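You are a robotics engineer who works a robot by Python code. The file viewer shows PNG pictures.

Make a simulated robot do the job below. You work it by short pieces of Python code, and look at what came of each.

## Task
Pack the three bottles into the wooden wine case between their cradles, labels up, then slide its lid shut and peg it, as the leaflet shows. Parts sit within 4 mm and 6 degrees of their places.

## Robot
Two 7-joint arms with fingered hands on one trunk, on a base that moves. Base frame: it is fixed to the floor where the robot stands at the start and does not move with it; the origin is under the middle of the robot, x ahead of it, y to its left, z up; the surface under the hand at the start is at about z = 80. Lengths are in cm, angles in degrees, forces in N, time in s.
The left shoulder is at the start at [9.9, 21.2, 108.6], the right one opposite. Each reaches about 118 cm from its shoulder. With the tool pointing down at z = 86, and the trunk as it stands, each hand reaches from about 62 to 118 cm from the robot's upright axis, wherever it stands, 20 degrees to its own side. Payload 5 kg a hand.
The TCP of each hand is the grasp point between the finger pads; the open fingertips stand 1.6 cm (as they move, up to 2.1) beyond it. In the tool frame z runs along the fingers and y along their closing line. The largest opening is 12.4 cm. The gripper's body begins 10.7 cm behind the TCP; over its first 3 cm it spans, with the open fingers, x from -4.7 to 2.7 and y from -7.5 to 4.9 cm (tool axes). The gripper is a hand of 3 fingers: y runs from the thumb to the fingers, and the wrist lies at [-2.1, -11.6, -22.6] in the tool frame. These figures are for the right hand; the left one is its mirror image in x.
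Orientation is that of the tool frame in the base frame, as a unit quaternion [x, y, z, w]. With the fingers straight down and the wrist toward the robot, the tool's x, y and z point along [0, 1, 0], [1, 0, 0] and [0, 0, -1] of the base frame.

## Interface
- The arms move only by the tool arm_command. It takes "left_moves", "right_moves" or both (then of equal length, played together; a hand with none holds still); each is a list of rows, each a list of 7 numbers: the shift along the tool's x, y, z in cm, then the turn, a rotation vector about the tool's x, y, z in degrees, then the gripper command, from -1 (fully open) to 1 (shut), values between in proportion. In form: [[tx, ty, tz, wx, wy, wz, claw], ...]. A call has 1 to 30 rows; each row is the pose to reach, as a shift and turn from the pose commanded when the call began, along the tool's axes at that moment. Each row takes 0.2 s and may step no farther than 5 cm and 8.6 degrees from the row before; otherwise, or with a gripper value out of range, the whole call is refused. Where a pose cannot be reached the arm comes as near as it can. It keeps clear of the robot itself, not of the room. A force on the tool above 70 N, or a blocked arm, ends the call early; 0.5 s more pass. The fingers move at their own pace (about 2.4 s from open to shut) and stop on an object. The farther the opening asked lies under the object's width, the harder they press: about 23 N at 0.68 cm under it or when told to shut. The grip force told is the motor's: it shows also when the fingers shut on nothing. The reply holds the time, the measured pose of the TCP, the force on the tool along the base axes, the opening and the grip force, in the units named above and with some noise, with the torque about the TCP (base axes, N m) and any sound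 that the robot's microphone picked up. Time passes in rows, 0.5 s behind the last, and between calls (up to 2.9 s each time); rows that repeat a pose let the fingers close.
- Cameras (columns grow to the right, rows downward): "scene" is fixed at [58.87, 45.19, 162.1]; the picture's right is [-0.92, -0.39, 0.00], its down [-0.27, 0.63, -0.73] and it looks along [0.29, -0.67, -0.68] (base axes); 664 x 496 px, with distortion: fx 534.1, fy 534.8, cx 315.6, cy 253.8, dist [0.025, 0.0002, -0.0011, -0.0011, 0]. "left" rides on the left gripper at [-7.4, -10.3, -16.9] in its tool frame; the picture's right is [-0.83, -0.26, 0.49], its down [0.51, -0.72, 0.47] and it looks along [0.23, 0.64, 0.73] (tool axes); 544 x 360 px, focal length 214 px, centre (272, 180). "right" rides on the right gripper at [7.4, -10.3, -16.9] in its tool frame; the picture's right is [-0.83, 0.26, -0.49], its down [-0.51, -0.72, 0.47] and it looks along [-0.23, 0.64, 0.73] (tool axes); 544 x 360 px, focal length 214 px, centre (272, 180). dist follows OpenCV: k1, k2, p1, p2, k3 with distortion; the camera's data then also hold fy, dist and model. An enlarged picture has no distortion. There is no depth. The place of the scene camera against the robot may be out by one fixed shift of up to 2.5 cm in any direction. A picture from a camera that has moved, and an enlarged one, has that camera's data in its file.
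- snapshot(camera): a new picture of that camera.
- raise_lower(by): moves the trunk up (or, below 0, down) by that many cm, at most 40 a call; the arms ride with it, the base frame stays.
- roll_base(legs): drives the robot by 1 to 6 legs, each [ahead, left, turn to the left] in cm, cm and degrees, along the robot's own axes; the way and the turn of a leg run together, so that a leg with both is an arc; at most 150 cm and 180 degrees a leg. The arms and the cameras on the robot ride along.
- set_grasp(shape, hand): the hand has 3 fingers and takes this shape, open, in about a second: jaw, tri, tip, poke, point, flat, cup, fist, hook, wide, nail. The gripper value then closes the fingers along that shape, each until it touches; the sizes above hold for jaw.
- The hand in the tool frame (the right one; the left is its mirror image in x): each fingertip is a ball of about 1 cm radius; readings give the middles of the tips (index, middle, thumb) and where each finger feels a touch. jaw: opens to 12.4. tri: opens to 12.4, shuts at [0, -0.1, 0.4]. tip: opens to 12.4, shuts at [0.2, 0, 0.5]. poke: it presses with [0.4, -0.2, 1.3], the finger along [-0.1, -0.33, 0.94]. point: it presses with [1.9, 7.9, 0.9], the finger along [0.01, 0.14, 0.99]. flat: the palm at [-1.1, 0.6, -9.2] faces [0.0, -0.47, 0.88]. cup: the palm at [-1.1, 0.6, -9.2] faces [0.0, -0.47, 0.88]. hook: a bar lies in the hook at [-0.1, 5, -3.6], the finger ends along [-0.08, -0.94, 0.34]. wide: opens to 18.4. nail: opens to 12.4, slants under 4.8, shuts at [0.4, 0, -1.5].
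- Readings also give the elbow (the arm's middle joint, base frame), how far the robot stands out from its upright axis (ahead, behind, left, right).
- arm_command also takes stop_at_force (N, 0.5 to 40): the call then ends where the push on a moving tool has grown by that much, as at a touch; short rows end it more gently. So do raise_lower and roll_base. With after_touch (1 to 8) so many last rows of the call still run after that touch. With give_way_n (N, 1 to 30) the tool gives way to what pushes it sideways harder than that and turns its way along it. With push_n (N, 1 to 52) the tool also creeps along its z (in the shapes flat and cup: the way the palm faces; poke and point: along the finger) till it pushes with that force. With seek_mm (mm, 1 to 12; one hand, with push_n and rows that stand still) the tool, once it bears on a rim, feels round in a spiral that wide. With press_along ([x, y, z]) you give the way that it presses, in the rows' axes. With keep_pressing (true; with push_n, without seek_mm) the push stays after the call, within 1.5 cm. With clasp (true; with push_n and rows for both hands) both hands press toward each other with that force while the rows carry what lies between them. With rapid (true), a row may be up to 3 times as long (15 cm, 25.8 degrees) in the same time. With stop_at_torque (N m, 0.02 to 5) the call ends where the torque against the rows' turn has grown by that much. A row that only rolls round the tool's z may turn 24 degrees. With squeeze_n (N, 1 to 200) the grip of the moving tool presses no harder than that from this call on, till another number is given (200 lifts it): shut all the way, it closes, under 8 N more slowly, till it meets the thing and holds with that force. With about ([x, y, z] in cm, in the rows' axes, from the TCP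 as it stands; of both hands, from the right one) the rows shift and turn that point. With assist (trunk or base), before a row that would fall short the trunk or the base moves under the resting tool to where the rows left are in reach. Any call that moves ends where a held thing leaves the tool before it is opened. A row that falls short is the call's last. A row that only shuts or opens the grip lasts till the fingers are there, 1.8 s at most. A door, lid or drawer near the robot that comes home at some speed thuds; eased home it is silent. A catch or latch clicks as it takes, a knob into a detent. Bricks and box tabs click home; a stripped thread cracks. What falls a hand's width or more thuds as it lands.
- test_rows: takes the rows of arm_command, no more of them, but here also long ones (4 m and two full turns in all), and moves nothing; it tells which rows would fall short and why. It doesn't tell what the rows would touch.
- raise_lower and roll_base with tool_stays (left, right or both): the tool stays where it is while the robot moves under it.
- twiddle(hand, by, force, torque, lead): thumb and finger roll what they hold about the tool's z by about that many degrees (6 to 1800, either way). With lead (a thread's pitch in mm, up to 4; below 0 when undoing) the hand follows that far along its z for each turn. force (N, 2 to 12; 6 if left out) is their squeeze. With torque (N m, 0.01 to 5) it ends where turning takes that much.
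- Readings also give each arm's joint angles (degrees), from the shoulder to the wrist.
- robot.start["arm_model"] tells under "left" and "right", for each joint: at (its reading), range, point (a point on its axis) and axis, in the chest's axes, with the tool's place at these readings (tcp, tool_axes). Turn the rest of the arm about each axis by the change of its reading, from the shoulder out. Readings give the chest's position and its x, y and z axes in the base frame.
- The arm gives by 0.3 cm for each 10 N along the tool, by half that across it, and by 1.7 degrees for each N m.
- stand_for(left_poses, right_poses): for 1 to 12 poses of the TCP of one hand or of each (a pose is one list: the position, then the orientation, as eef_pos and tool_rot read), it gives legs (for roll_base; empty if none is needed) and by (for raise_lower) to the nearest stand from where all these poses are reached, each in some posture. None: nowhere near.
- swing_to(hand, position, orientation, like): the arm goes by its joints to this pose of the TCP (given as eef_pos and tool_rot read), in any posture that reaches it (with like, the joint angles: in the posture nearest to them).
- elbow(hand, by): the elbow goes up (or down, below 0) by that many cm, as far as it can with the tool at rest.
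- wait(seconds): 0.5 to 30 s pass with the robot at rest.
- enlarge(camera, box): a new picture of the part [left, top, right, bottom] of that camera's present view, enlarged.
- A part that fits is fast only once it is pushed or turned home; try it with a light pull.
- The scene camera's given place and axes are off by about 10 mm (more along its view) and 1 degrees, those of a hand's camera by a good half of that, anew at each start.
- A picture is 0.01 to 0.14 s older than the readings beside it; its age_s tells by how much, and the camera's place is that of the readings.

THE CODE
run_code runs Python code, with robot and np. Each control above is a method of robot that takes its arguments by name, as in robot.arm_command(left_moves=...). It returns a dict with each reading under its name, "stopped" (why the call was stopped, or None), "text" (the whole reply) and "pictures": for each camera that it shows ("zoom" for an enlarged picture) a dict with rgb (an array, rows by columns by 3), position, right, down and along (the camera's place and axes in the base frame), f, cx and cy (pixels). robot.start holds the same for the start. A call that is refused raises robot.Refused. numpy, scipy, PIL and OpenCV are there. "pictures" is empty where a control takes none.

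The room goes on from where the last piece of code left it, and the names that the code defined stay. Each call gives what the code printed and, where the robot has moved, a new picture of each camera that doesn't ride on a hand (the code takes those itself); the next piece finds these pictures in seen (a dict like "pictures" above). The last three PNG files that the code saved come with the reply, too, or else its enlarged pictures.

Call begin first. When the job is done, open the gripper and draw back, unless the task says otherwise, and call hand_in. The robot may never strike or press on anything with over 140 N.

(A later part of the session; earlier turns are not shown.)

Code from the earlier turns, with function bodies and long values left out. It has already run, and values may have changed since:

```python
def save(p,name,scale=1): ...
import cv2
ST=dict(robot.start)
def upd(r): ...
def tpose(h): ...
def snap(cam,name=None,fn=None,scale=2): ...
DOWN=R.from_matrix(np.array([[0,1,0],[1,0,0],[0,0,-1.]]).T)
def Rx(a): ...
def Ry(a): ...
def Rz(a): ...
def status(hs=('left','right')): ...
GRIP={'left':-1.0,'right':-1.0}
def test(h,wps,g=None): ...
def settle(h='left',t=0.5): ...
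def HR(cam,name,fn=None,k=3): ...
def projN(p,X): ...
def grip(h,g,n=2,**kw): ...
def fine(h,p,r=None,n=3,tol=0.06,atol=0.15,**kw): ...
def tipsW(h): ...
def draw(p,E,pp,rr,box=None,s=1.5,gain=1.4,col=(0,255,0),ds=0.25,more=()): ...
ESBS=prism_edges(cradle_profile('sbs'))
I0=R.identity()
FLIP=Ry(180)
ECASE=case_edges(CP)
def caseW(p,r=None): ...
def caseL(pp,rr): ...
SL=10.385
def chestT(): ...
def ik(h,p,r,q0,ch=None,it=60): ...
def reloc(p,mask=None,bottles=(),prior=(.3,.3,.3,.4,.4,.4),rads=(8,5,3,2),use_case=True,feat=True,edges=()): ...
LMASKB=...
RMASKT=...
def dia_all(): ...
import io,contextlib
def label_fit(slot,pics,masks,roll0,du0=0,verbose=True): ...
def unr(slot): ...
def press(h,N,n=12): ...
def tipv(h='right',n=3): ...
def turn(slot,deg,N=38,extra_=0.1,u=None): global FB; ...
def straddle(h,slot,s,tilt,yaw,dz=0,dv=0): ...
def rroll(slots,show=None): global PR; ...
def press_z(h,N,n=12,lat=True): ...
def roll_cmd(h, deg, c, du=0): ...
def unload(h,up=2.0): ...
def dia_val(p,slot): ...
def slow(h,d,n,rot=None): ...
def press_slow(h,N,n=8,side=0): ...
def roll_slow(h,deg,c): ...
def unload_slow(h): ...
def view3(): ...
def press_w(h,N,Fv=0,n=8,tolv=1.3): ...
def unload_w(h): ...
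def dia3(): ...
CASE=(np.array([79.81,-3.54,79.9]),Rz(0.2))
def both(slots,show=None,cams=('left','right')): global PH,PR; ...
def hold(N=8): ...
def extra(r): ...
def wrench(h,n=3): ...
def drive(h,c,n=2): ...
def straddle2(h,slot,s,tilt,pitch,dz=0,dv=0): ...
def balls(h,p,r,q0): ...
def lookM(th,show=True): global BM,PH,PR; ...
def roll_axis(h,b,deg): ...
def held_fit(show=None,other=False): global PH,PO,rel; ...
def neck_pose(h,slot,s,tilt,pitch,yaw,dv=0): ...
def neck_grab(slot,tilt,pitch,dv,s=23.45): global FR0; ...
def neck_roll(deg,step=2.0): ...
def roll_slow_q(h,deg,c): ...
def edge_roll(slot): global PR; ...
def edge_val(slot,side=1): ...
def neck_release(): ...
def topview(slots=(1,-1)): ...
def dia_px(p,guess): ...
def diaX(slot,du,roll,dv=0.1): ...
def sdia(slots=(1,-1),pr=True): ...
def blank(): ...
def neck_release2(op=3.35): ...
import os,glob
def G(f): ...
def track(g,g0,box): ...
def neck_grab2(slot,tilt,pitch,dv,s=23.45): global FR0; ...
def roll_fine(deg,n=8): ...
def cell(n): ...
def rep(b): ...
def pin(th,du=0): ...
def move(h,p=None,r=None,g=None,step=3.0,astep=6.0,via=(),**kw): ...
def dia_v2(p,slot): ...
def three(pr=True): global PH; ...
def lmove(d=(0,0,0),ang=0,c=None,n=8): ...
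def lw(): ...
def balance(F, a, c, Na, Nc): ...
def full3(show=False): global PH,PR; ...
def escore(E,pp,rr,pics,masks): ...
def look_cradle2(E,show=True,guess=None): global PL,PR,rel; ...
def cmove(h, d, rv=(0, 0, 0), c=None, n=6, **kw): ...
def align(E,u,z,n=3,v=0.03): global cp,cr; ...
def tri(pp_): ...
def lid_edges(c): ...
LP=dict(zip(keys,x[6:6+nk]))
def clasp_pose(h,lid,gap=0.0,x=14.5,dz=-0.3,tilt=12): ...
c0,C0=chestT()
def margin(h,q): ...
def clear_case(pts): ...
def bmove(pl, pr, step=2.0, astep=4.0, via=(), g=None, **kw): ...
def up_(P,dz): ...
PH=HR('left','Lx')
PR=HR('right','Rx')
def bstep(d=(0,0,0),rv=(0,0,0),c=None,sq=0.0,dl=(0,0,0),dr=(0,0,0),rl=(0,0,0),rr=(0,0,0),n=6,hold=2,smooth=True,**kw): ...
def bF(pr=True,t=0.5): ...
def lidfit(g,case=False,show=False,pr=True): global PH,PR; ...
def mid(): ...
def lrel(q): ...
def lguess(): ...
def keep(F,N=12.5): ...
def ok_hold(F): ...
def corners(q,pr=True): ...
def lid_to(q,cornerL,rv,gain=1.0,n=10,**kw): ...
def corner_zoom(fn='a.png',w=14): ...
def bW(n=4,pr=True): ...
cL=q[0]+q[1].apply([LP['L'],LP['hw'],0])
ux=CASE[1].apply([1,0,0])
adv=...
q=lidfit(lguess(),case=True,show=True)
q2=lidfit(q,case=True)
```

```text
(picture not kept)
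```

```python
QL2=np.array([82,24,-57,75,88,-77,-50.]); QR2=np.array([100,20,-80,75,85,-66,-35.])
poses=[('left',QL2,caseW([0,0,7.0]),Ry(-4)*Rz(-90)*DOWN),('right',QR2,caseW([7.3,0,7.6]),Ry(8)*Rz(90)*DOWN),('right',QR2,np.array([43,-3.6,92]),Rz(60)*DOWN),('right',QR2,np.array([65,-3.6,92]),Rz(60)*DOWN),('right',QR2,np.array([68.7,-23.5,83]),Rz(60)*DOWN)]
for du,dv in ((-21,-15),(-21,0),(-12,0),(-6,0),(0,0)):
    ch=(c0+[du,dv,0],C0); print(du,dv)
    for h,q0,p_,r_ in poses:
        qq,e,pts=ik(h,p_,r_,q0,ch); print('    ',h,p_.round(0),qq.round(0).astype(int).tolist(),'e%.1f m%.0f'%(e,margin(h,qq)),'elbow',pts[3].round(0))
```

```text
-21 -15
     left [80. -4. 87.] [101, 4, -55, 2, 93, -79, -101] e2.2 m0 elbow [ 34.  10. 116.]
     right [87. -4. 88.] [100, -13, -69, 2, 105, -74, -81] e15.6 m0 elbow [ 34. -33. 117.]
     right [43. -4. 92.] [92, 27, -84, 111, 56, -59, 26] e0.0 m33 elbow [ 30. -58. 113.]
     right [65. -4. 92.] [96, 16, -80, 73, 76, -53, -6] e0.0 m39 elbow [ 33. -49. 115.]
     right [ 69. -24.  83.] [89, 28, -76, 68, 86, -50, -28] e0.0 m51 elbow [ 28. -59. 111.]
-21 0
     left [80. -4. 87.] [100, -5, -56, 2, 93, -73, -94] e2.7 m0 elbow [ 34.  17. 116.]
     right [87. -4. 88.] [101, -5, -70, 2, 107, -80, -88] e13.0 m0 elbow [ 35. -25. 117.]
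     right [43. -4. 92.] [90, 45, -81, 118, 64, -55, 15] e0.0 m26 elbow [ 22. -56. 115.]
     right [65. -4. 92.] [94, 30, -77, 80, 82, -54, -14] e0.0 m53 elbow [ 29. -45. 115.]
     right [ 69. -24.  83.] [87, 38, -73, 67, 95, -53, -42] e0.0 m61 elbow [ 24. -51. 112.]
-12 0
     left [80. -4. 87.] [87, 14, -57, 52, 86, -73, -67] e0.0 m37 elbow [ 40.  27. 110.]
     right [87. -4. 88.] [101, -5, -72, 2, 108, -82, -87] e5.1 m0 elbow [ 44. -25. 117.]
     right [43. -4. 92.] [88, 48, -83, 130, 55, -58, 25] e0.0 m14 elbow [ 29. -58. 114.]
     right [65. -4. 92.] [92, 37, -79, 97, 75, -54, -2] e0.0 m47 elbow [ 35. -51. 115.]
     right [ 69. -24.  83.] [84, 48, -75, 86, 90, -49, -31] e0.0 m58 elbow [ 28. -58. 113.]
-6 0
     left [80. -4. 87.] [82, 21, -58, 68, 84, -71, -57] e0.0 m44 elbow [ 43.  32. 107.]
     right [87. -4. 88.] [98, 4, -72, 22, 107, -80, -77] e0.0 m20 elbow [ 50. -25. 117.]
     right [43. -4. 92.] [86, 49, -84, 138, 49, -61, 31] e0.0 m6 elbow [ 33. -59. 113.]
     right [65. -4. 92.] [91, 41, -80, 107, 70, -54, 6] e0.0 m37 elbow [ 39. -53. 115.]
     right [ 69. -24.  83.] [83, 54, -77, 97, 86, -46, -25] e0.0 m47 elbow [ 30. -61. 114.]
0 0
     left [80. -4. 87.] [78, 27, -58, 82, 82, -70, -50] e0.0 m45 elbow [ 47.  36. 105.]
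     right [87. -4. 88.] [93, 18, -74, 52, 105, -74, -62] e0.0 m41 elbow [ 53. -36. 114.]
     right [43. -4. 92.] [84, 50, -85, 144, 44, -64, 36] e0.8 m0 elbow [ 39. -59. 112.]
     right [65. -4. 92.] [90, 44, -81, 116, 64, -55, 13] e0.0 m28 elbow [ 43. -55. 115.]
     right [ 69. -24.  83.] [81, 59, -78, 106, 81, -44, -18] e0.0 m38 elbow [ 33. -64. 115.]
at 4210 s; pictures: none, as the robot has not moved
```

```python
r=upd(robot.roll_base(legs=[[20.5,15.3,0]])); extra(r); print(ST['robot x, y, heading'],chestT()[0])
move('right',[86,-17,101],Rz(90)*DOWN,via=[([80,-15,104],Rz(50)*DOWN)],stop_at_force=5)
move('left',[86,10,101],Rz(-90)*DOWN,via=[([80,24,104],Rz(-50)*DOWN)],stop_at_force=5)
upd(robot.set_grasp(shape='wide',hand='left')); GRIP['left']=-1; grip('left',-1,3,squeeze_n=200); settle(); status()
LEAD=10.2
def lidmask(p,lead=None):
    lead=LEAD if lead is None else lead
    X=np.array([caseW([x,y,10.35]) for x in(-24,-17.05+lead+0.25) for y in(-12.2,12.2)]); return cv2.convexHull(np.clip(projN(p,X),-5000,5000).astype('float32'))[:,0]
def relocL(cam,pr=(.2,.2,.2,.15,.15,.15)):
    p=HR(cam,cam[0].upper()+'x'); m=[LMASKB if cam=='left' else RMASKT,lidmask(p)]
    with contextlib.redirect_stdout(io.StringIO()): p=reloc(p,m,rads=(6,4,3,2),feat=False,prior=pr,edges=[(ESBS,caseW([SL,0.02,5.08],FLIP))])
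    return p,m
def full3(slots=(1,0,-1),show=False):
    global PH,PR
    PH,ml=relocL('left'); PR,mr=relocL('right')
    print('corr',(PH['tool_true'][0]-PH['tool'][0]).round(2),(PR['tool_true'][0]-PR['tool'][0]).round(2)); out={}
    for s in slots:
        d=[dia_v2(p,s) for p in(PH,PR)]; print('  dia',s,[None if x is None else x.round(2).tolist() for x in d]); ok=[i for i in(0,1) if d[i] is not None]
        if ok: out[s]=label_fit(s,[(PH,PR)[i] for i in ok],[(ml,mr)[i] for i in ok],np.mean([d[i][1] for i in ok]),np.mean([d[i][0] for i in ok]))[0]
    if show: draw(PH,ECASE,*CASE,s=0.9).save('a.png'); draw(PR,ECASE,*CASE,s=0.9).save('b.png')
    return out
o=full3(show=True); blank()
```

```text
[0.92, -3.87, -21.4] [  6.25  -3.65 129.54]
left opening 18.39 grip 0.1 tips [[-0.74, 10.08, -1.88], [1.53, 10.19, -1.84], [-0.14, -10.28, -1.93]] 
left p [ 85.9    9.78 100.95] rv/DOWN [ -0.14  -0.21 -89.83] F [ 0.65 -0.28  0.1 ] T [-0.01 -0.02 -0.03] open 18.39 grip 0.0
    q [88.2, 29.5, -50.2, 69.2, 91.8, -86.6, -58.4] elbow [ 48.32  39.13 113.12]
right p [ 86.01 -16.89 100.95] rv/DOWN [-0.07 -0.11 89.81] F [-0.5  -0.09 -0.3 ] T [0.05 0.01 0.01] open 6.99 grip 0.1
    q [96.5, 33.5, -67.2, 68.6, 104.2, -78.1, -59.9] elbow [ 49.04 -48.2  118.8 ]
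corr [-0.08 -0.12 -0.  ] [-0.05 -0.14  0.21]
  dia 1 [[-0.34, 11.59, 2.32], [-0.34, 11.05, 2.42]]
  slot  1 du -0.33 | dv body 0.06 neck 0.00 | dz body -0.00 neck -0.06 | roll 11.3 [64, 55] med 0.20
  dia 0 [[0.06, -7.13, 2.13], [0.06, -7.88, 2.36]]
  slot  0 du 0.03 | dv body 0.30 neck 0.41 | dz body 0.02 neck 0.08 | roll -13.0 [74, 83] med 0.16
  dia -1 [[-0.23, -6.11, 2.07], [-0.25, -6.86, 2.41]]
  slot -1 du -0.20 | dv body 0.19 neck 0.41 | dz body -0.06 neck 0.05 | roll -11.4 [54, 49] med 0.23
at 4234 s; pictures: scene, a.png, b.png, z.png
```

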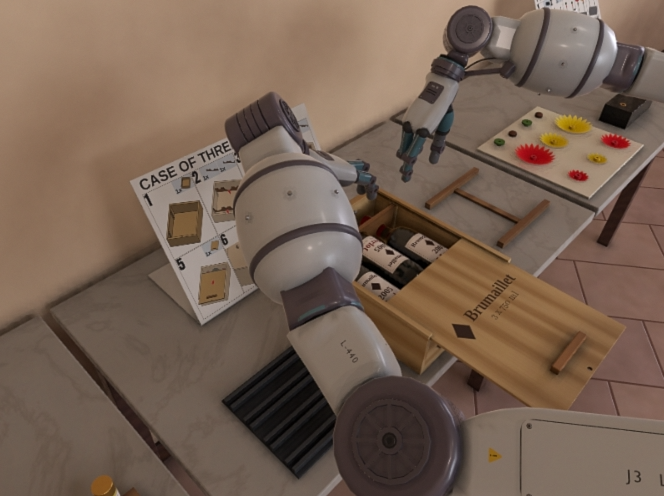

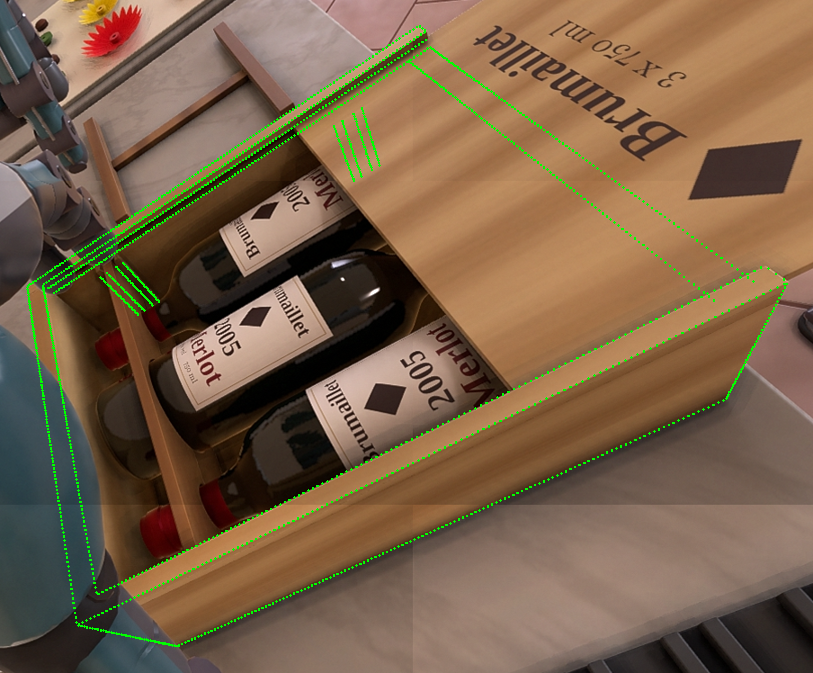

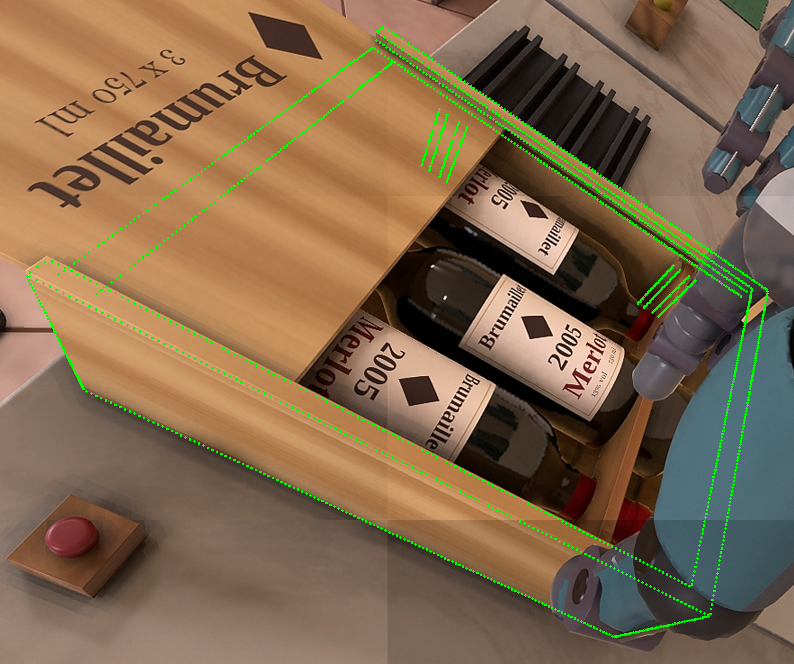

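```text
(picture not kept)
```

```python
move('right',[88,-22,101],Rz(90)*DOWN,stop_at_force=5)
rl3=Ry(-6)*Rx(0.9)*Rz(-90)*DOWN; t3=caseW([0.6,0.05,7.1]); print([caseL(t3+rl3.apply(t),I0)[0].round(2) for t in ST['left_fingertips']])
move('left',t3+[0,0,4.5],rl3,via=[(t3+[0,1,11],rl3)],step=1.5,astep=3,stop_at_force=3); fine('left',t3+[0,0,4.5],rl3)
move('left',t3+[0,0,0.8],rl3,step=0.5,stop_at_force=2); fine('left',t3+[0,0,0.7],rl3); W0=wrench('left'); print(ST['left_touch'])
def three(pr=True,cams=('left','right')):
    global PH,PR
    out={}
    for cam in cams:
        p,m=relocL(cam,(.12,.12,.12,.12,.12,.12))
        if cam=='left': PH=p
        else: PR=p
        o={s:dia_v2(p,s) for s in (1,0,-1)}; out[cam]=o
        if pr: print('   %-5s'%cam,'rolls',[(None if v is None else round(float(v[1]),1)) for s,v in o.items()],'du',[None if v is None else round(float(v[0]),2) for v in o.values()],'area',[None if v is None else round(float(v[2]),1) for v in o.values()],'corr',(p['tool_true'][0]-p['tool'][0]).round(2))
    return out
three()
for i in range(8):
    slow('left',[0,0,-0.2],5); F,a,c,wall=lw()
    if F[2]>3.0: break
print(ST['left_touch']); three(); save(PH,'a.png',0.7); save(PR,'b.png',0.7); blank()
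```

```text
[array([ -0.35, -10.06,   8.73]), array([  1.91, -10.17,   8.93]), array([ 0.28, 10.3 ,  9.17])]
None
   left  rolls [12.4, None, -5.5] du [-0.35, None, -0.23] area [2.4, None, 2.1] corr [-0.04 -0.18  0.14]
   right rolls [None, None, None] du [None, None, None] area [None, None, None] corr [-0.02 -0.27  0.02]
   F [-0.  -0.3  0.1] thumb 0.2 fingers -0.1 tips y [10.08, 10.19, -10.28] touch [0, 0, 0]  p [80.58 -3.41 87.38] rx 1.1
   F [-0.1 -0.1  0. ] thumb 0.2 fingers -0.2 tips y [10.08, 10.19, -10.28] touch [0, 0, 0]  p [80.47 -3.42 87.2 ] rx 1.1
   F [-0.2 -0.2  0.1] thumb 0.2 fingers -0.0 tips y [10.08, 10.19, -10.28] touch [0, 0, 0]  p [80.64 -3.49 87.07] rx 1.1
   F [-0.1  0.2  1.1] thumb 1.0 fingers 0.0 tips y [10.08, 10.19, -10.32] touch [1, 0, 1]  p [80.54 -3.5  86.92] rx 1.1
   F [ 0.5 -0.4  3.9] thumb 2.3 fingers 1.6 tips y [10.12, 10.19, -10.31] touch [1, 0, 1]  p [80.57 -3.44 86.81] rx 1.3
[[-0.96, 9.64, -1.33], None, [-0.16, -9.44, -1.38]]
   left  rolls [12.1, None, -5.6] du [-0.34, None, -0.21] area [2.4, None, 2.1] corr [-0.16 -0.19  0.03]
   right rolls [None, None, None] du [None, None, None] area [None, None, None] corr [-0.01 -0.27  0.02]
at 4267 s; pictures: scene, a.png, b.png, z.png
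```

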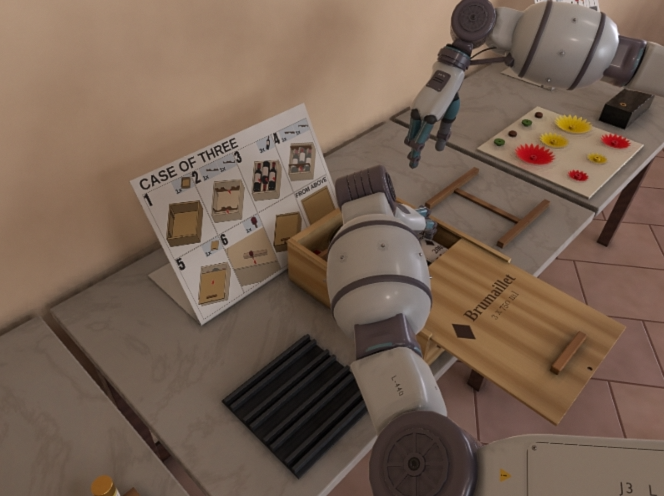

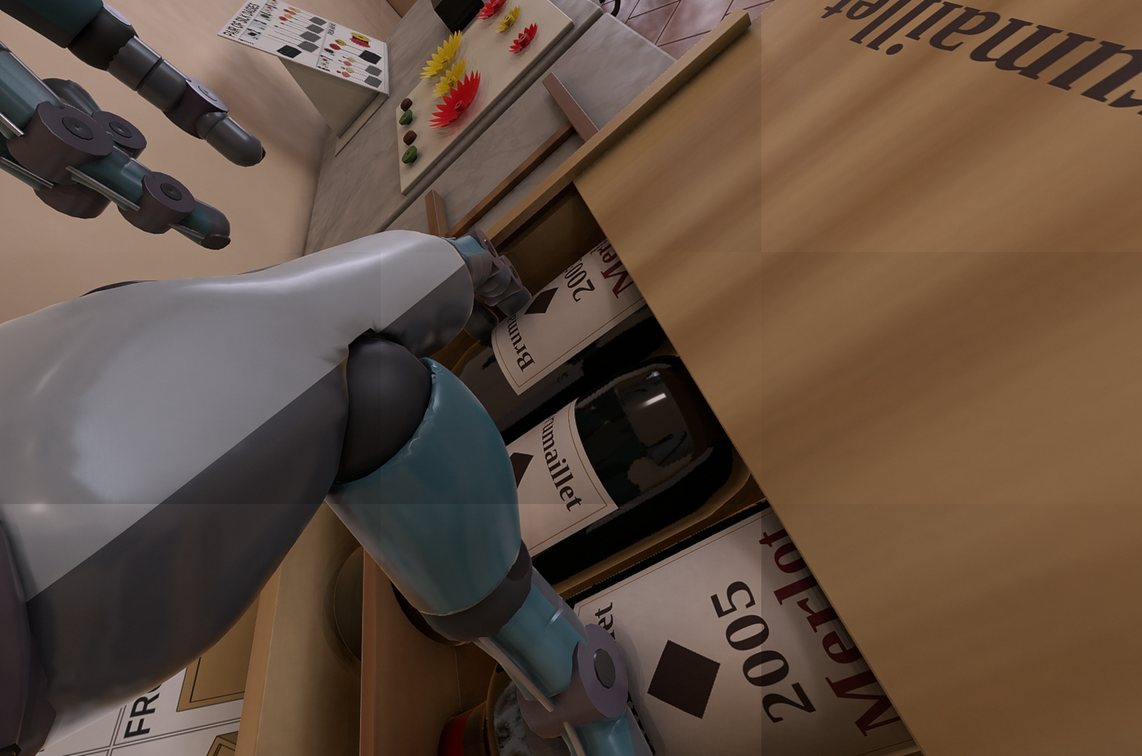

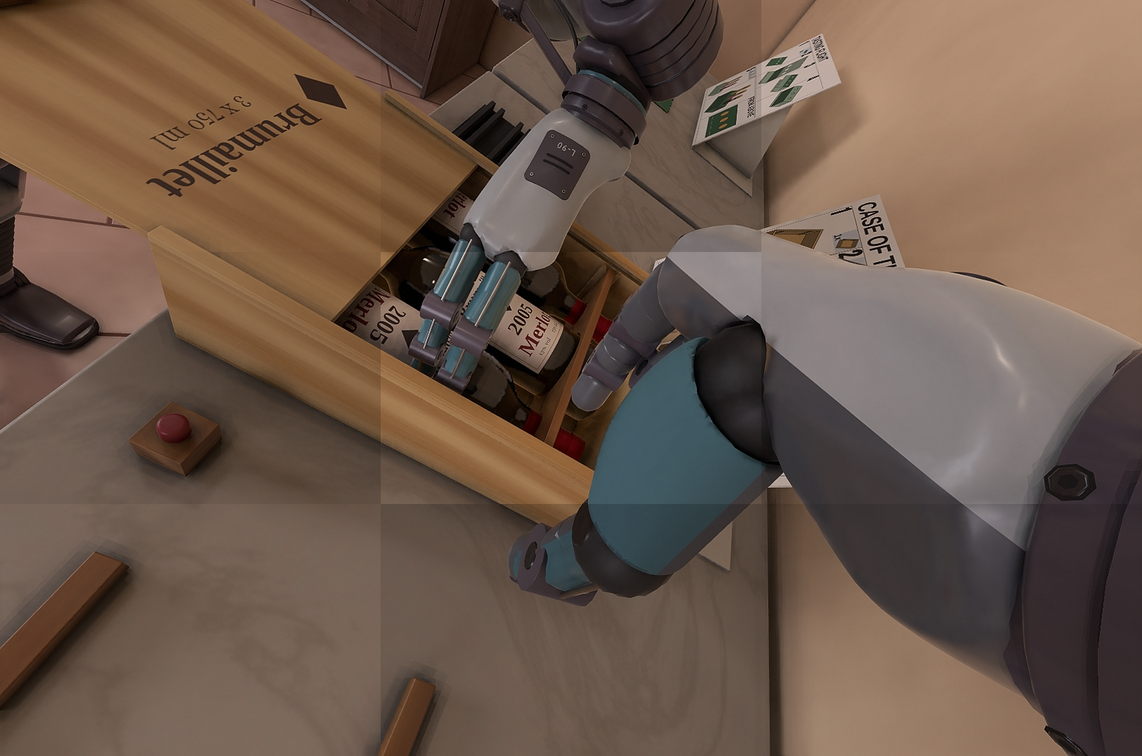

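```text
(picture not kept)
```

```python
OFF={1:2.6,0:2.0,-1:3.2}
def two(pr=True):
    global PH
    PH,m=relocL('left',(.12,.12,.12,.12,.12,.12)); o={s:dia_v2(PH,s) for s in (1,0,-1)}
    if pr: print('      rolls',[(None if v is None else round(float(v[1]-OFF[s]),1)) for s,v in o.items()],'du',[None if v is None else round(float(v[0]),2) for v in o.values()],'corr',(PH['tool_true'][0]-PH['tool'][0]).round(2))
    return {s:(None if v is None else (v[1]-OFF[s],v[0])) for s,v in o.items()}
lmove([0,0,-0.15],n=4); lw()
for sq in (5,9,13):
    grip('left',-0.8,5,squeeze_n=sq); F,a,c,wall=lw(); o=two()
print(ST['left_touch']); blank()
```

```text
F [0.3 0.5 6.4] thumb 3.7 fingers 2.7 tips y [10.18, 10.19, -10.21] touch [1, 0, 1]  p [80.56 -3.45 86.8 ] rx 1.3
left opening 18.26 grip 5.2 tips [[-0.73, 10.18, -1.95], [1.56, 9.95, -1.73], [0.09, -10.22, -1.88]] 
   F [-0.2  0.1  6.7] thumb 4.1 fingers 2.6 tips y [10.18, 9.95, -10.22] touch [1, 1, 1]  p [80.42 -3.5  86.87] rx 1.3
      rolls [8.1, None, -8.3] du [-0.36, None, -0.27] corr [-0.09 -0.11  0.02]
left opening 18.26 grip 5.3 tips [[-0.73, 10.18, -1.95], [1.56, 9.95, -1.73], [0.09, -10.22, -1.88]] 
   F [0.  0.1 6.9] thumb 4.0 fingers 2.9 tips y [10.18, 9.95, -10.22] touch [1, 1, 1]  p [80.42 -3.5  86.87] rx 1.3
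      rolls [8.1, None, -8.4] du [-0.36, None, -0.26] corr [-0.09 -0.11  0.02]
left opening 18.26 grip 5.2 tips [[-0.73, 10.18, -1.95], [1.56, 9.95, -1.73], [0.09, -10.22, -1.88]] 
   F [-0.3  0.3  6.9] thumb 4.2 fingers 2.7 tips y [10.18, 9.95, -10.22] touch [1, 1, 1]  p [80.42 -3.5  86.87] rx 1.3
      rolls [8.0, None, -8.4] du [-0.36, None, -0.26] corr [-0.09 -0.11  0.02]
[[-0.8, 9.56, -1.27], [1.52, 9.54, -1.03], [-0.03, -9.54, -1.3]]
at 4302 s; pictures: scene, z.png
```

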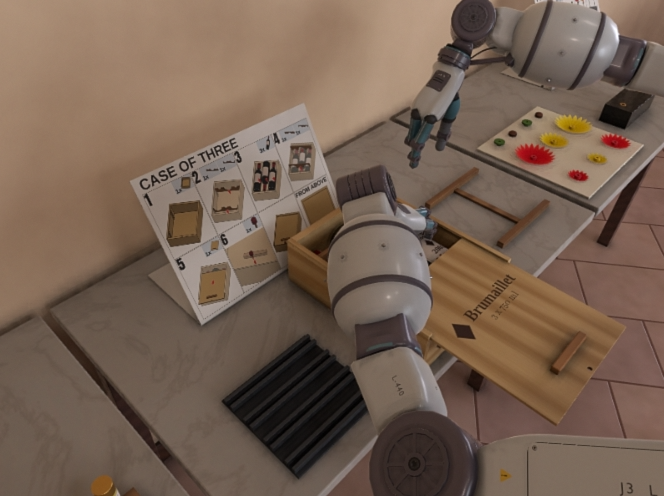

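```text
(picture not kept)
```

```python
grip('left',-0.5,5,squeeze_n=12); F,a,c,wall=lw(); o=two()
for i in range(3):
    lmove([0,0,0.15],n=5); F,a,c,wall=lw(); print(ST['left_grip_force'],ST['left_opening']); o=two()
print(ST['left_touch']); blank()
```

```text
left opening 18.26 grip 4.3 tips [[-0.73, 10.18, -1.95], [1.56, 9.95, -1.73], [0.09, -10.22, -1.88]] 
   F [0.1 0.1 6.6] thumb 4.0 fingers 2.6 tips y [10.18, 9.95, -10.22] touch [1, 1, 1]  p [80.42 -3.51 86.87] rx 1.3
      rolls [8.0, None, -8.4] du [-0.36, None, -0.27] corr [-0.09 -0.1   0.02]
   F [0.5 0.2 4.2] thumb 2.7 fingers 1.5 tips y [10.18, 9.95, -10.22] touch [1, 1, 1]  p [80.47 -3.53 86.91] rx 1.3
4.8 18.23
      rolls [6.6, None, -8.7] du [-0.32, None, -0.24] corr [-0.14 -0.14  0.01]
   F [ 0.3 -0.   3. ] thumb 2.0 fingers 1.1 tips y [10.0, 9.95, -10.22] touch [1, 1, 1]  p [80.49 -3.54 86.97] rx 1.3
5.2 18.17
      rolls [7.2, None, -8.1] du [-0.34, None, -0.24] corr [-0.16 -0.07  0.02]
   F [0.7 0.1 2.6] thumb 1.6 fingers 0.9 tips y [9.96, 9.95, -10.22] touch [1, 1, 1]  p [80.4  -3.58 87.01] rx 1.3
4.8 18.16
      rolls [4.9, None, -9.3] du [-0.35, None, -0.28] corr [-0.09 -0.17 -0.02]
[[-0.95, 9.44, -1.2], [1.54, 9.44, -0.95], [0.0, -9.5, -1.21]]
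at 4348 s; pictures: scene, z.png
```

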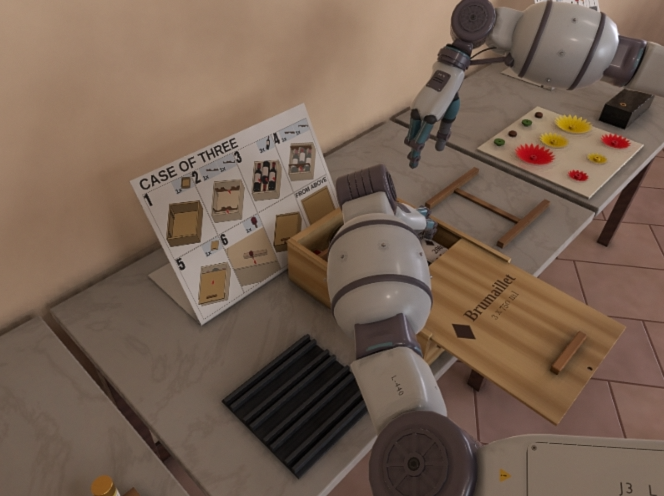

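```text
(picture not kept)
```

```python
grip('left',-1,5,squeeze_n=200); lmove([0,0,1.0],n=6); two()
rl4=Ry(-4)*Rx(4.5)*Rz(-90)*DOWN
tf=np.mean(ST['left_fingertips'][:2],0); t4=caseW([1.6,-10.1,8.95])-rl4.apply(tf); print([caseL(t4+rl4.apply(t),I0)[0].round(2) for t in ST['left_fingertips']],'knuckle',caseL(t4+rl4.apply([1.6,11.8,-4.05]),I0)[0])
move('left',t4+[0,0,0.6],rl4,step=0.3,astep=1,stop_at_force=2); fine('left',t4+[0,0,0.6],rl4); W0=wrench('left'); print(ST['left_touch'])
for i in range(10):
    slow('left',[0,0,-0.2],5); F,a,c,wall=lw()
    if F[2]>9.5 or wall: break
print(ST['left_touch']); two(); blank()
```

```text
left opening 18.37 grip 0.0 tips [[-0.88, 10.19, -2.01], [1.59, 10.22, -1.79], [-0.02, -10.39, -1.96]] 
      rolls [9.0, -9.3, -9.1] du [-0.36, -0.02, -0.27] corr [-0.17 -0.12  0.08]
[array([  0.36, -10.09,   8.97]), array([  2.84, -10.11,   8.93]), array([ 1.18, 10.43, 10.6 ])] knuckle [  2.7  -11.86  11.05]
None
   F [-0.1 -0.4 -0.1] thumb 0.0 fingers -0.1 tips y [10.19, 10.22, -10.39] touch [0, 0, 0]  p [81.51 -3.11 88.26] rx 4.3
   F [ 0.3  0.3 -0.1] thumb -0.1 fingers -0.0 tips y [10.19, 10.22, -10.39] touch [0, 0, 0]  p [81.32 -3.32 88.06] rx 4.3
   F [ 0.3  0.2 -0. ] thumb 0.1 fingers -0.1 tips y [10.19, 10.22, -10.39] touch [0, 0, 0]  p [81.36 -3.24 87.85] rx 4.3
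   F [-0.  -0.1 -0.2] thumb -0.1 fingers -0.1 tips y [10.19, 10.22, -10.39] touch [0, 0, 0]  p [81.48 -3.34 87.62] rx 4.3
   F [-0.  -0.1 -0. ] thumb -0.0 fingers 0.0 tips y [10.19, 10.22, -10.39] touch [0, 0, 0]  p [81.34 -3.22 87.58] rx 4.3
   F [-0.2 -0.9  1.4] thumb -0.3 fingers 1.7 tips y [10.13, 10.24, -10.39] touch [1, 0, 0]  p [81.46 -3.23 87.46] rx 4.2
   F [ 0.2 -0.2  3.2] thumb -0.3 fingers 3.5 tips y [10.11, 10.24, -10.39] touch [1, 0, 0]  p [81.25 -3.29 87.1 ] rx 3.7
   F [ 0.8 -1.   4.8] thumb -0.1 fingers 4.9 tips y [10.05, 10.17, -10.39] touch [1, 1, 0]  p [81.35 -3.27 87.12] rx 3.6
   F [ 0.6 -1.8  7.4] thumb -0.0 fingers 7.5 tips y [10.04, 10.17, -10.39] touch [1, 1, 0]  p [81.41 -3.31 87.02] rx 3.1
   F [ 0.5 -2.   8.1] thumb -0.2 fingers 8.3 tips y [10.14, 10.25, -10.39] touch [1, 1, 0]  p [81.33 -3.34 86.92] rx 2.8
[[-0.92, 9.75, -1.43], [1.48, 9.76, -1.14], None]
      rolls [9.6, -8.4, -9.4] du [-0.34, 0.04, -0.23] corr [-0.01 -0.21  0.07]
at 4385 s; pictures: scene, z.png
```

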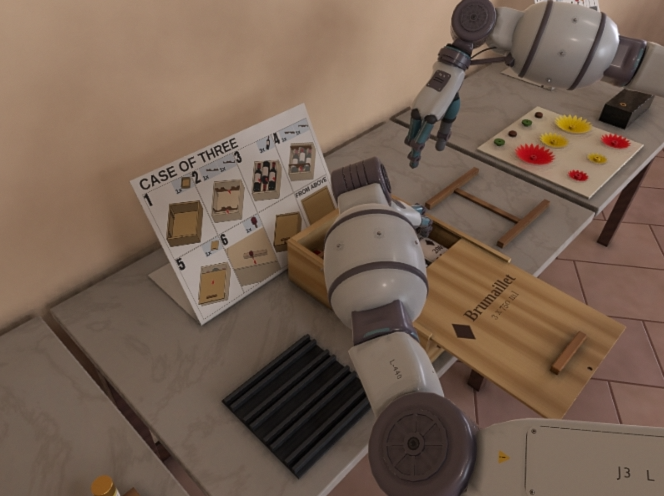

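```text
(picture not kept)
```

```python
cf=tipsW('left')[:2].mean(0); lmove([0,0,-0.1],1.5,c=cf); F,a,c,wall=lw()
for i in range(10):
    dz=np.clip((F[2]-11)*0.05,-.2,.2)
    lmove([0.08 if F[0]>-3 else 0,0.2,dz+0.03],n=6); F,a,c,wall=lw(); o=two()
    if wall or F[1]<-14 or (o[-1] and o[-1][0]>5): break
print(ST['left_touch']); blank()
```

```text
F [ 0.2 -1.9  9.5] thumb -0.4 fingers 9.9 tips y [10.14, 10.17, -10.39] touch [1, 1, 0]  p [81.42 -3.44 87.18] rx 4.1
   F [-0.3 -3.8  9. ] thumb -0.3 fingers 9.3 tips y [10.22, 10.05, -10.39] touch [1, 1, 0]  p [81.4  -3.31 87.06] rx 4.2
      rolls [15.3, -1.5, None] du [-0.26, 0.06, None] corr [0.06 0.16 0.04]
   F [-0.8 -6.7  9.3] thumb -4.2 fingers 13.6 tips y [10.09, 10.28, -10.39] touch [1, 1, 0]  p [81.58 -3.15 87.06] rx 4.4
      rolls [9.7, -8.5, -8.8] du [-0.37, 0.02, -0.26] corr [-0.23 -0.19  0.11]
   F [-0.8 -6.7  8.7] thumb -0.4 fingers 9.0 tips y [10.13, 10.15, -10.39] touch [1, 1, 0]  p [81.61 -3.   87.08] rx 4.3
      rolls [12.1, -6.7, -7.5] du [-0.38, -0.0, -0.29] corr [-0.19 -0.1   0.07]
   F [-1.3 -9.5  9.5] thumb -0.8 fingers 10.3 tips y [10.18, 10.25, -10.39] touch [1, 1, 0]  p [81.6  -3.   87.04] rx 4.1
      rolls [10.9, -7.5, -7.7] du [-0.39, 0.0, -0.26] corr [-0.16 -0.09  0.06]
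   F [-2.3 -9.8 10.7] thumb -0.7 fingers 11.4 tips y [10.13, 10.2, -10.39] touch [1, 1, 0]  p [81.65 -2.71 87.05] rx 3.8
      rolls [15.0, -1.6, None] du [-0.27, 0.05, None] corr [ 0.07  0.01 -0.03]
   F [ -2.8 -10.8  11.5] thumb -0.9 fingers 12.4 tips y [10.13, 10.2, -10.39] touch [1, 1, 0]  p [81.76 -2.78 87.15] rx 3.7
      rolls [11.0, -7.6, -5.3] du [-0.43, -0.03, -0.28] corr [-0.17 -0.05  0.06]
   F [ -2.5 -14.2  10.7] thumb -1.2 fingers 11.8 tips y [10.05, 10.21, -10.39] touch [1, 1, 0]  p [81.68 -2.78 87.16] rx 3.6
      rolls [10.4, -7.8, -5.1] du [-0.45, -0.05, -0.28] corr [-0.08 -0.05  0.09]
[[-0.94, 9.9, -1.61], [1.13, 10.65, -0.97], None]
at 4409 s; pictures: scene, z.png
```

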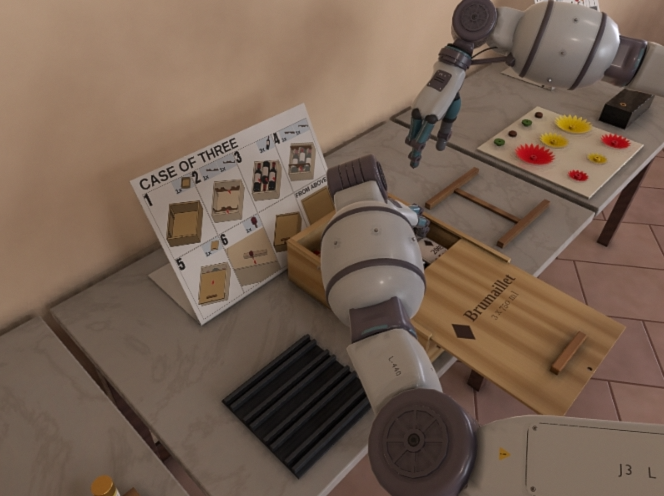

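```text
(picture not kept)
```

```python
def relocL(cam,pr=(.2,.2,.2,.15,.15,.15),rads=(3,2,2)):
    p=HR(cam,cam[0].upper()+'x'); p['position']=p['position']+np.array([-0.04,-0.13,0.06]); m=[LMASKB if cam=='left' else RMASKT,lidmask(p)]
    with contextlib.redirect_stdout(io.StringIO()): p=reloc(p,m,rads=rads,feat=False,prior=pr,edges=[(ESBS,caseW([SL,0.02,5.08],FLIP))])
    return p,m
for i in range(6):
    dz=np.clip((F[2]-12)*0.04,-.15,.15); Fp=F[1]
    lmove([0.15,0.04,dz],n=6); F,a,c,wall=lw(); o=two()
    if wall or F[1]<-16 or F[1]>Fp+4 or F[0]<-9: break
print(ST['left_touch']); blank()
```

```text
F [ -3.7 -13.8  11.4] thumb -1.0 fingers 12.4 tips y [10.01, 10.23, -10.39] touch [1, 1, 0]  p [81.9  -2.6  87.06] rx 3.5
      rolls [11.9, -5.4, None] du [-0.33, 0.06, None] corr [-0.09 -0.16  0.12]
   F [ -4.1 -13.7  12. ] thumb -1.2 fingers 13.2 tips y [10.14, 10.29, -10.39] touch [1, 1, 0]  p [82.03 -2.57 87.23] rx 3.4
      rolls [10.6, -7.6, -4.7] du [-0.39, 0.01, -0.2] corr [-0.17 -0.16  0.1 ]
   F [ -4.5 -13.3  13. ] thumb -1.1 fingers 14.1 tips y [10.01, 10.11, -10.39] touch [1, 1, 0]  p [82.04 -2.59 87.19] rx 3.2
      rolls [10.2, -7.9, -4.8] du [-0.47, -0.05, -0.25] corr [-0.14 -0.14  0.12]
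   F [ -5.6 -12.7  13.7] thumb -1.3 fingers 15.0 tips y [10.13, 10.16, -10.39] touch [1, 1, 0]  p [82.2  -2.51 87.2 ] rx 3.0
      rolls [9.5, -8.7, -4.9] du [-0.49, -0.08, -0.26] corr [-0.12 -0.14  0.15]
   F [ -5.5 -12.6  13. ] thumb -1.4 fingers 14.3 tips y [10.09, 10.16, -10.39] touch [1, 1, 0]  p [82.49 -2.34 87.36] rx 3.3
      rolls [11.2, -7.5, -4.1] du [-0.44, -0.01, -0.2] corr [-0.26 -0.14  0.13]
   F [ -4.9 -11.   13.7] thumb -1.2 fingers 14.9 tips y [10.05, 10.16, -10.39] touch [1, 1, 0]  p [82.71 -2.38 87.39] rx 3.1
      rolls [9.8, -8.4, -4.5] du [-0.21, 0.2, 0.03] corr [-0.1  -0.16  0.05]
[[-0.96, 9.85, -1.46], [1.05, 10.63, -0.89], None]
at 4426 s; pictures: scene, z.png
```

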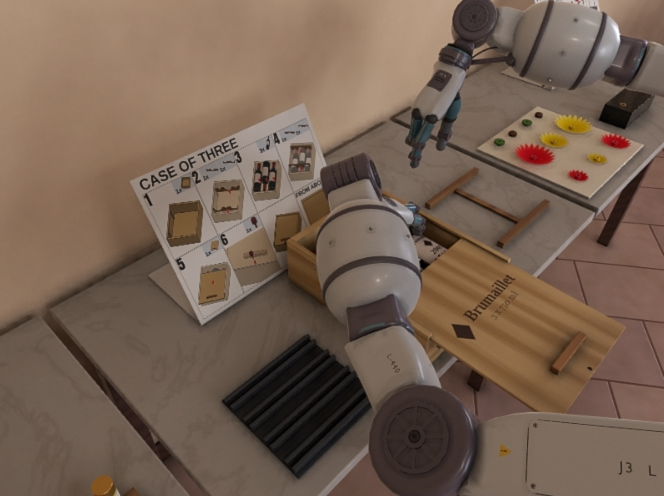

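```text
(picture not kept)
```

```python
for i in range(8):
    lmove([np.clip(F[0]*0.05,-.2,.2),np.clip((F[1]+1.5)*0.05,-.25,.25),np.clip(F[2]*0.03,0.1,.25)],n=5); F,a,c,wall=lw()
    if np.linalg.norm(F)<2: break
lmove([0,0,1.0],n=5); two()
p0,r0=tpose('left'); move('left',p0+[0,0,5.5],r0,step=1,stop_at_force=3)
rl5=Ry(-2)*Rx(-2.0)*Rz(-90)*DOWN; al=np.radians(34)
t5=caseW([1.2,-7.9+4.7*np.sin(al),4.95+4.7*np.cos(al)])-rl5.apply(ST['left_fingertips'][2]); print(t5,[caseL(t5+rl5.apply(t),I0)[0].round(2) for t in ST['left_fingertips']])
move('right',[84,-42,104],Rz(75)*DOWN,stop_at_force=5)
test('left',[(t5+[0,0,5.5],rl5),(t5,rl5)])
move('left',t5+[0,0,5],rl5,step=1.5,stop_at_force=3); move('left',t5+[0,0,0.8],rl5,step=0.7,stop_at_force=2.5); fine('left',t5+[0,0,0.7],rl5); W0=wrench('left')
two(); save(PH,'a.png',0.7); status(); blank()
```

```text
F [-1.7 -9.9 11.3] thumb -1.1 fingers 12.4 tips y [10.11, 10.13, -10.33] touch [1, 1, 0]  p [82.47 -2.41 87.54] rx 3.6
   F [-1.  -6.5  9.5] thumb -0.8 fingers 10.3 tips y [10.19, 10.11, -10.28] touch [1, 1, 0]  p [82.48 -2.47 87.5 ] rx 3.9
   F [-0.3 -3.   6. ] thumb -0.5 fingers 6.5 tips y [10.25, 10.16, -10.28] touch [1, 1, 0]  p [82.56 -2.54 87.46] rx 4.8
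   F [ 0.2 -2.7  3.2] thumb -0.2 fingers 3.5 tips y [10.13, 10.2, -10.28] touch [1, 1, 0]  p [82.5  -2.41 87.58] rx 5.4
   F [ 0.  -1.6  3. ] thumb -0.5 fingers 3.5 tips y [10.08, 10.08, -10.28] touch [1, 1, 0]  p [82.53 -2.53 87.58] rx 5.4
   F [ 0.  -2.2  1.6] thumb -0.3 fingers 1.9 tips y [10.1, 10.05, -10.28] touch [1, 1, 0]  p [82.52 -2.67 87.7 ] rx 5.7
   F [ 0.1 -1.   0.7] thumb -0.4 fingers 1.1 tips y [10.1, 10.19, -10.28] touch [1, 1, 0]  p [82.52 -2.59 87.77] rx 5.8
      rolls [9.8, -8.8, -9.0] du [-0.33, 0.09, -0.07] corr [-0.13 -0.14  0.02]
[ 80.98 -19.15  87.15] [array([  0.06, -25.64,   9.47]), array([  2.62, -25.74,   9.4 ]), array([ 1.2 , -5.27,  8.85])]
every row is in reach
left fingertips at the last pose, as now bent (base frame): [[63.5, -56.5, 89.4], [65.7, -57.5, 89.4], [72.0, -37.9, 88.7]]
      rolls [None, None, -8.5] du [None, None, -0.13] corr [-0.14 -0.13  0.11]
left p [ 80.85 -19.01  87.79] rv/DOWN [ -0.21  -3.25 -90.05] F [ 0.74  0.29 -0.9 ] T [ 0.01 -0.02  0.  ] open 18.33 grip 0.0
    q [80.7, 10.4, -58.3, 68.7, 77.9, -69.4, -47.3] elbow [ 49.92  23.21 105.51]
right p [ 83.83 -42.06 104.19] rv/DOWN [-0.1   0.07 74.88] F [-0.3  -0.33 -0.5 ] T [-0.03  0.01  0.01] open 6.99 grip 0.1
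    q [95.4, 52.0, -63.0, 68.8, 107.7, -80.5, -62.0] elbow [ 39.61 -60.4  120.87]
at 4470 s; pictures: scene, a.png, z.png
```

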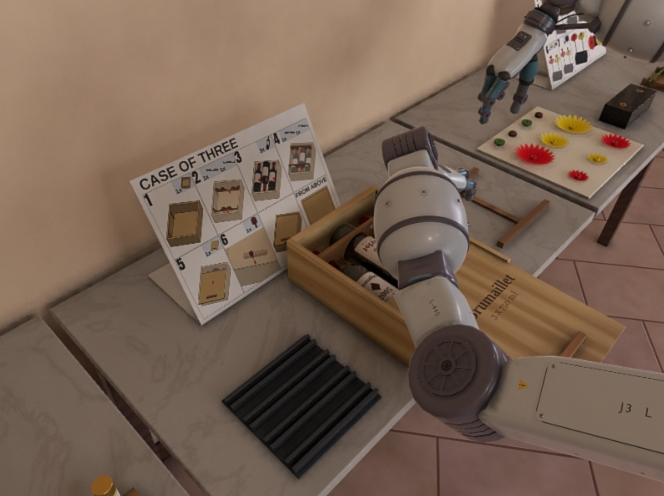

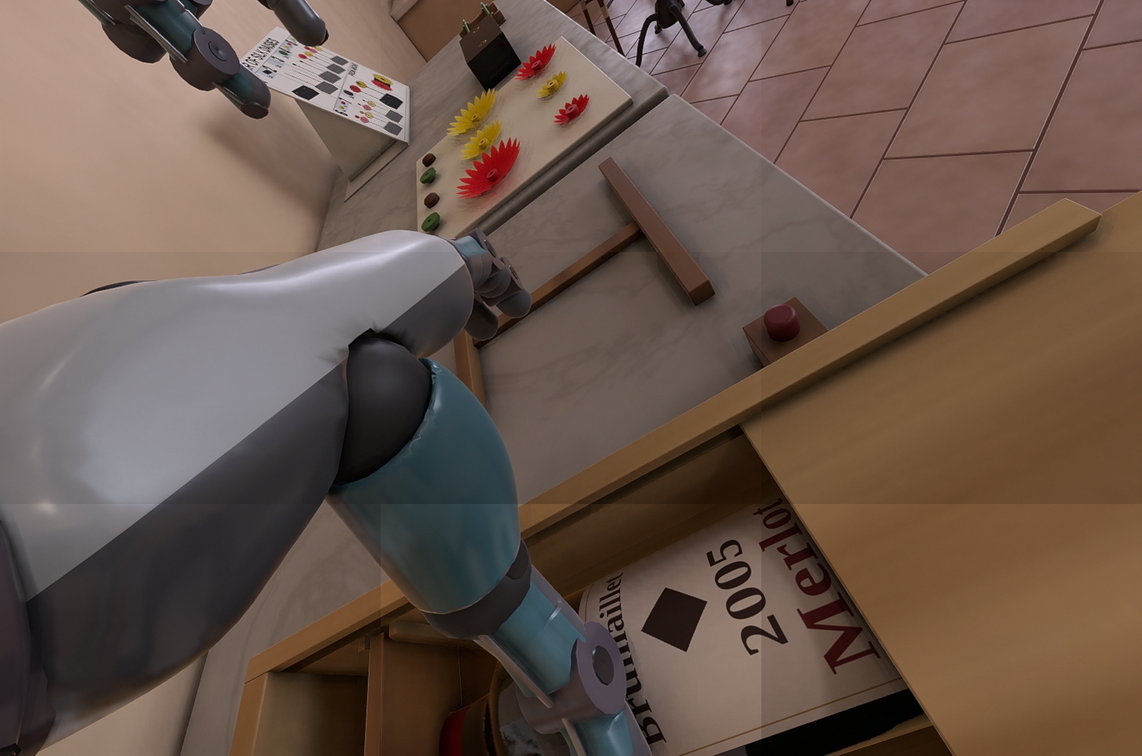

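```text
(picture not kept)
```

```python
def lw1():
    w=wrench('left',1); F=w[0]-W0[0]; print('   F',F.round(1),'tip',caseL(tipsW('left')[2],I0)[0].round(2),'rx %.1f'%np.degrees(np.arcsin(tpose('left')[1].apply([0,0,1])[1])),ST['left_touch']); return F
F=np.zeros(3)
for i in range(16):
    Fp=F; lmove([0,np.clip((F[1]+0.06*F[2])*0.04,-.1,.12),-0.22],-0.3 if F[2]>1 else 0,c=tipsW('left')[2],n=6); F=lw1()
    if F[2]>5: o=two()
    if F[2]>30 or (F[2]>5 and (F[2]<Fp[2]-3 or (o[-1] and o[-1][0]>2))): break
blank()
```

```text
F [-0.2 -0.2  0.2] tip [ 1.11 -5.09  9.32] rx -2.2 None
   F [ 0.2 -0.2  0.5] tip [ 0.98 -5.05  9.08] rx -2.2 None
   F [0.2 0.1 0.5] tip [ 1.04 -5.02  9.04] rx -2.1 [None, None, [0.08, -9.64, -1.22]]
   F [0.1 1.  2.4] tip [ 0.89 -5.01  8.86] rx -1.8 [None, None, [-0.04, -9.65, -1.4]]
   F [0.7 0.3 3.9] tip [ 1.   -5.04  8.83] rx -1.7 [None, None, [-0.03, -9.52, -1.41]]
   F [ 0.5 -0.1  6.7] tip [ 0.81 -4.96  8.66] rx -2.0 [None, None, [-0.04, -9.43, -1.47]]
      rolls [None, None, -6.7] du [None, None, -0.2] corr [-0.12 -0.11  0.13]
   F [-0.   0.4  8.3] tip [ 0.86 -4.94  8.9 ] rx -1.7 [None, None, [-0.03, -9.42, -1.51]]
      rolls [None, None, -8.4] du [None, None, -0.03] corr [-0.1  -0.13  0.16]
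   F [ 0.6  0.5 10.8] tip [ 0.87 -4.9   8.66] rx -1.7 [None, None, [-0.05, -9.47, -1.56]]
      rolls [None, None, -7.0] du [None, None, -0.14] corr [-0.16 -0.14  0.11]
   F [ 0.5  1.  13.2] tip [ 0.99 -4.82  8.71] rx -1.8 [None, None, [0.02, -9.43, -1.6]]
      rolls [None, None, -6.3] du [None, None, -0.04] corr [-0.16 -0.14  0.13]
   F [ 0.8  1.1 14.8] tip [ 0.81 -4.82  8.72] rx -1.6 [None, None, [-0.04, -9.34, -1.71]]
      rolls [None, None, -7.2] du [None, None, -0.17] corr [-0.1  -0.21  0.06]
   F [-0.2  1.1 18. ] tip [ 1.   -4.76  8.53] rx -1.6 [None, None, [-0.09, -9.27, -1.56]]
      rolls [None, None, -5.6] du [None, None, -0.14] corr [-0.16 -0.2   0.07]
   F [-0.2  1.4 18.2] tip [ 0.99 -4.74  8.52] rx -1.6 [None, None, [-0.01, -9.31, -1.6]]
      rolls [None, None, -5.5] du [None, None, -0.14] corr [-0.16 -0.19  0.07]
   F [ 0.2 -0.6 21.6] tip [ 1.04 -4.64  8.56] rx -1.6 [None, None, [0.03, -9.18, -1.73]]
      rolls [None, None, -4.4] du [None, None, 0.07] corr [-0.07 -0.17  0.11]
   F [ 0.4 -1.  23. ] tip [ 0.89 -4.52  8.56] rx -1.6 [None, None, [0.01, -9.23, -1.69]]
      rolls [None, None, -4.3] du [None, None, -0.07] corr [-0.13 -0.19  0.11]
   F [ 1.1 -0.2 26.3] tip [ 0.91 -4.48  8.55] rx -1.4 [None, None, [-0.07, -9.2, -1.79]]
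      rolls [None, None, -4.1] du [None, None, -0.05] corr [-0.14 -0.18  0.12]
   F [ 0.4  0.4 27.9] tip [ 0.89 -4.48  8.54] rx -1.4 [None, None, [0.02, -9.19, -1.8]]
      rolls [None, None, -4.3] du [None, None, -0.03] corr [-0.1  -0.2   0.09]
at 4505 s; pictures: scene, z.png
```

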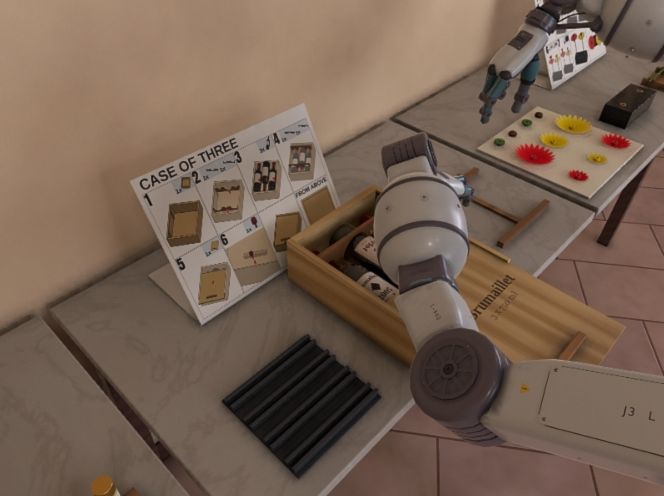

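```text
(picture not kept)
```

```python
for i in range(5):
    Fp=F; lmove([0.1,0.14,-0.03],n=6); F=lw1(); o=two()
    if F[2]>33 or F[1]<-7 or F[2]<Fp[2]-3 or (o[-1] and o[-1][0]>2): break
blank()
```

```text
F [-1.2  4.5 20.6] tip [ 0.89 -4.12  7.87] rx -2.8 [None, None, [0.06, -9.3, -2.12]]
      rolls [None, None, 8.2] du [None, None, -0.18] corr [-0.24 -0.1   0.16]
at 4508 s; pictures: scene, z.png
```

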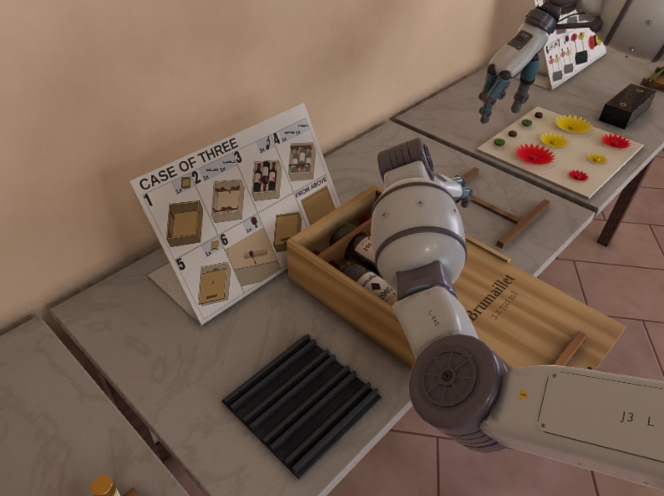

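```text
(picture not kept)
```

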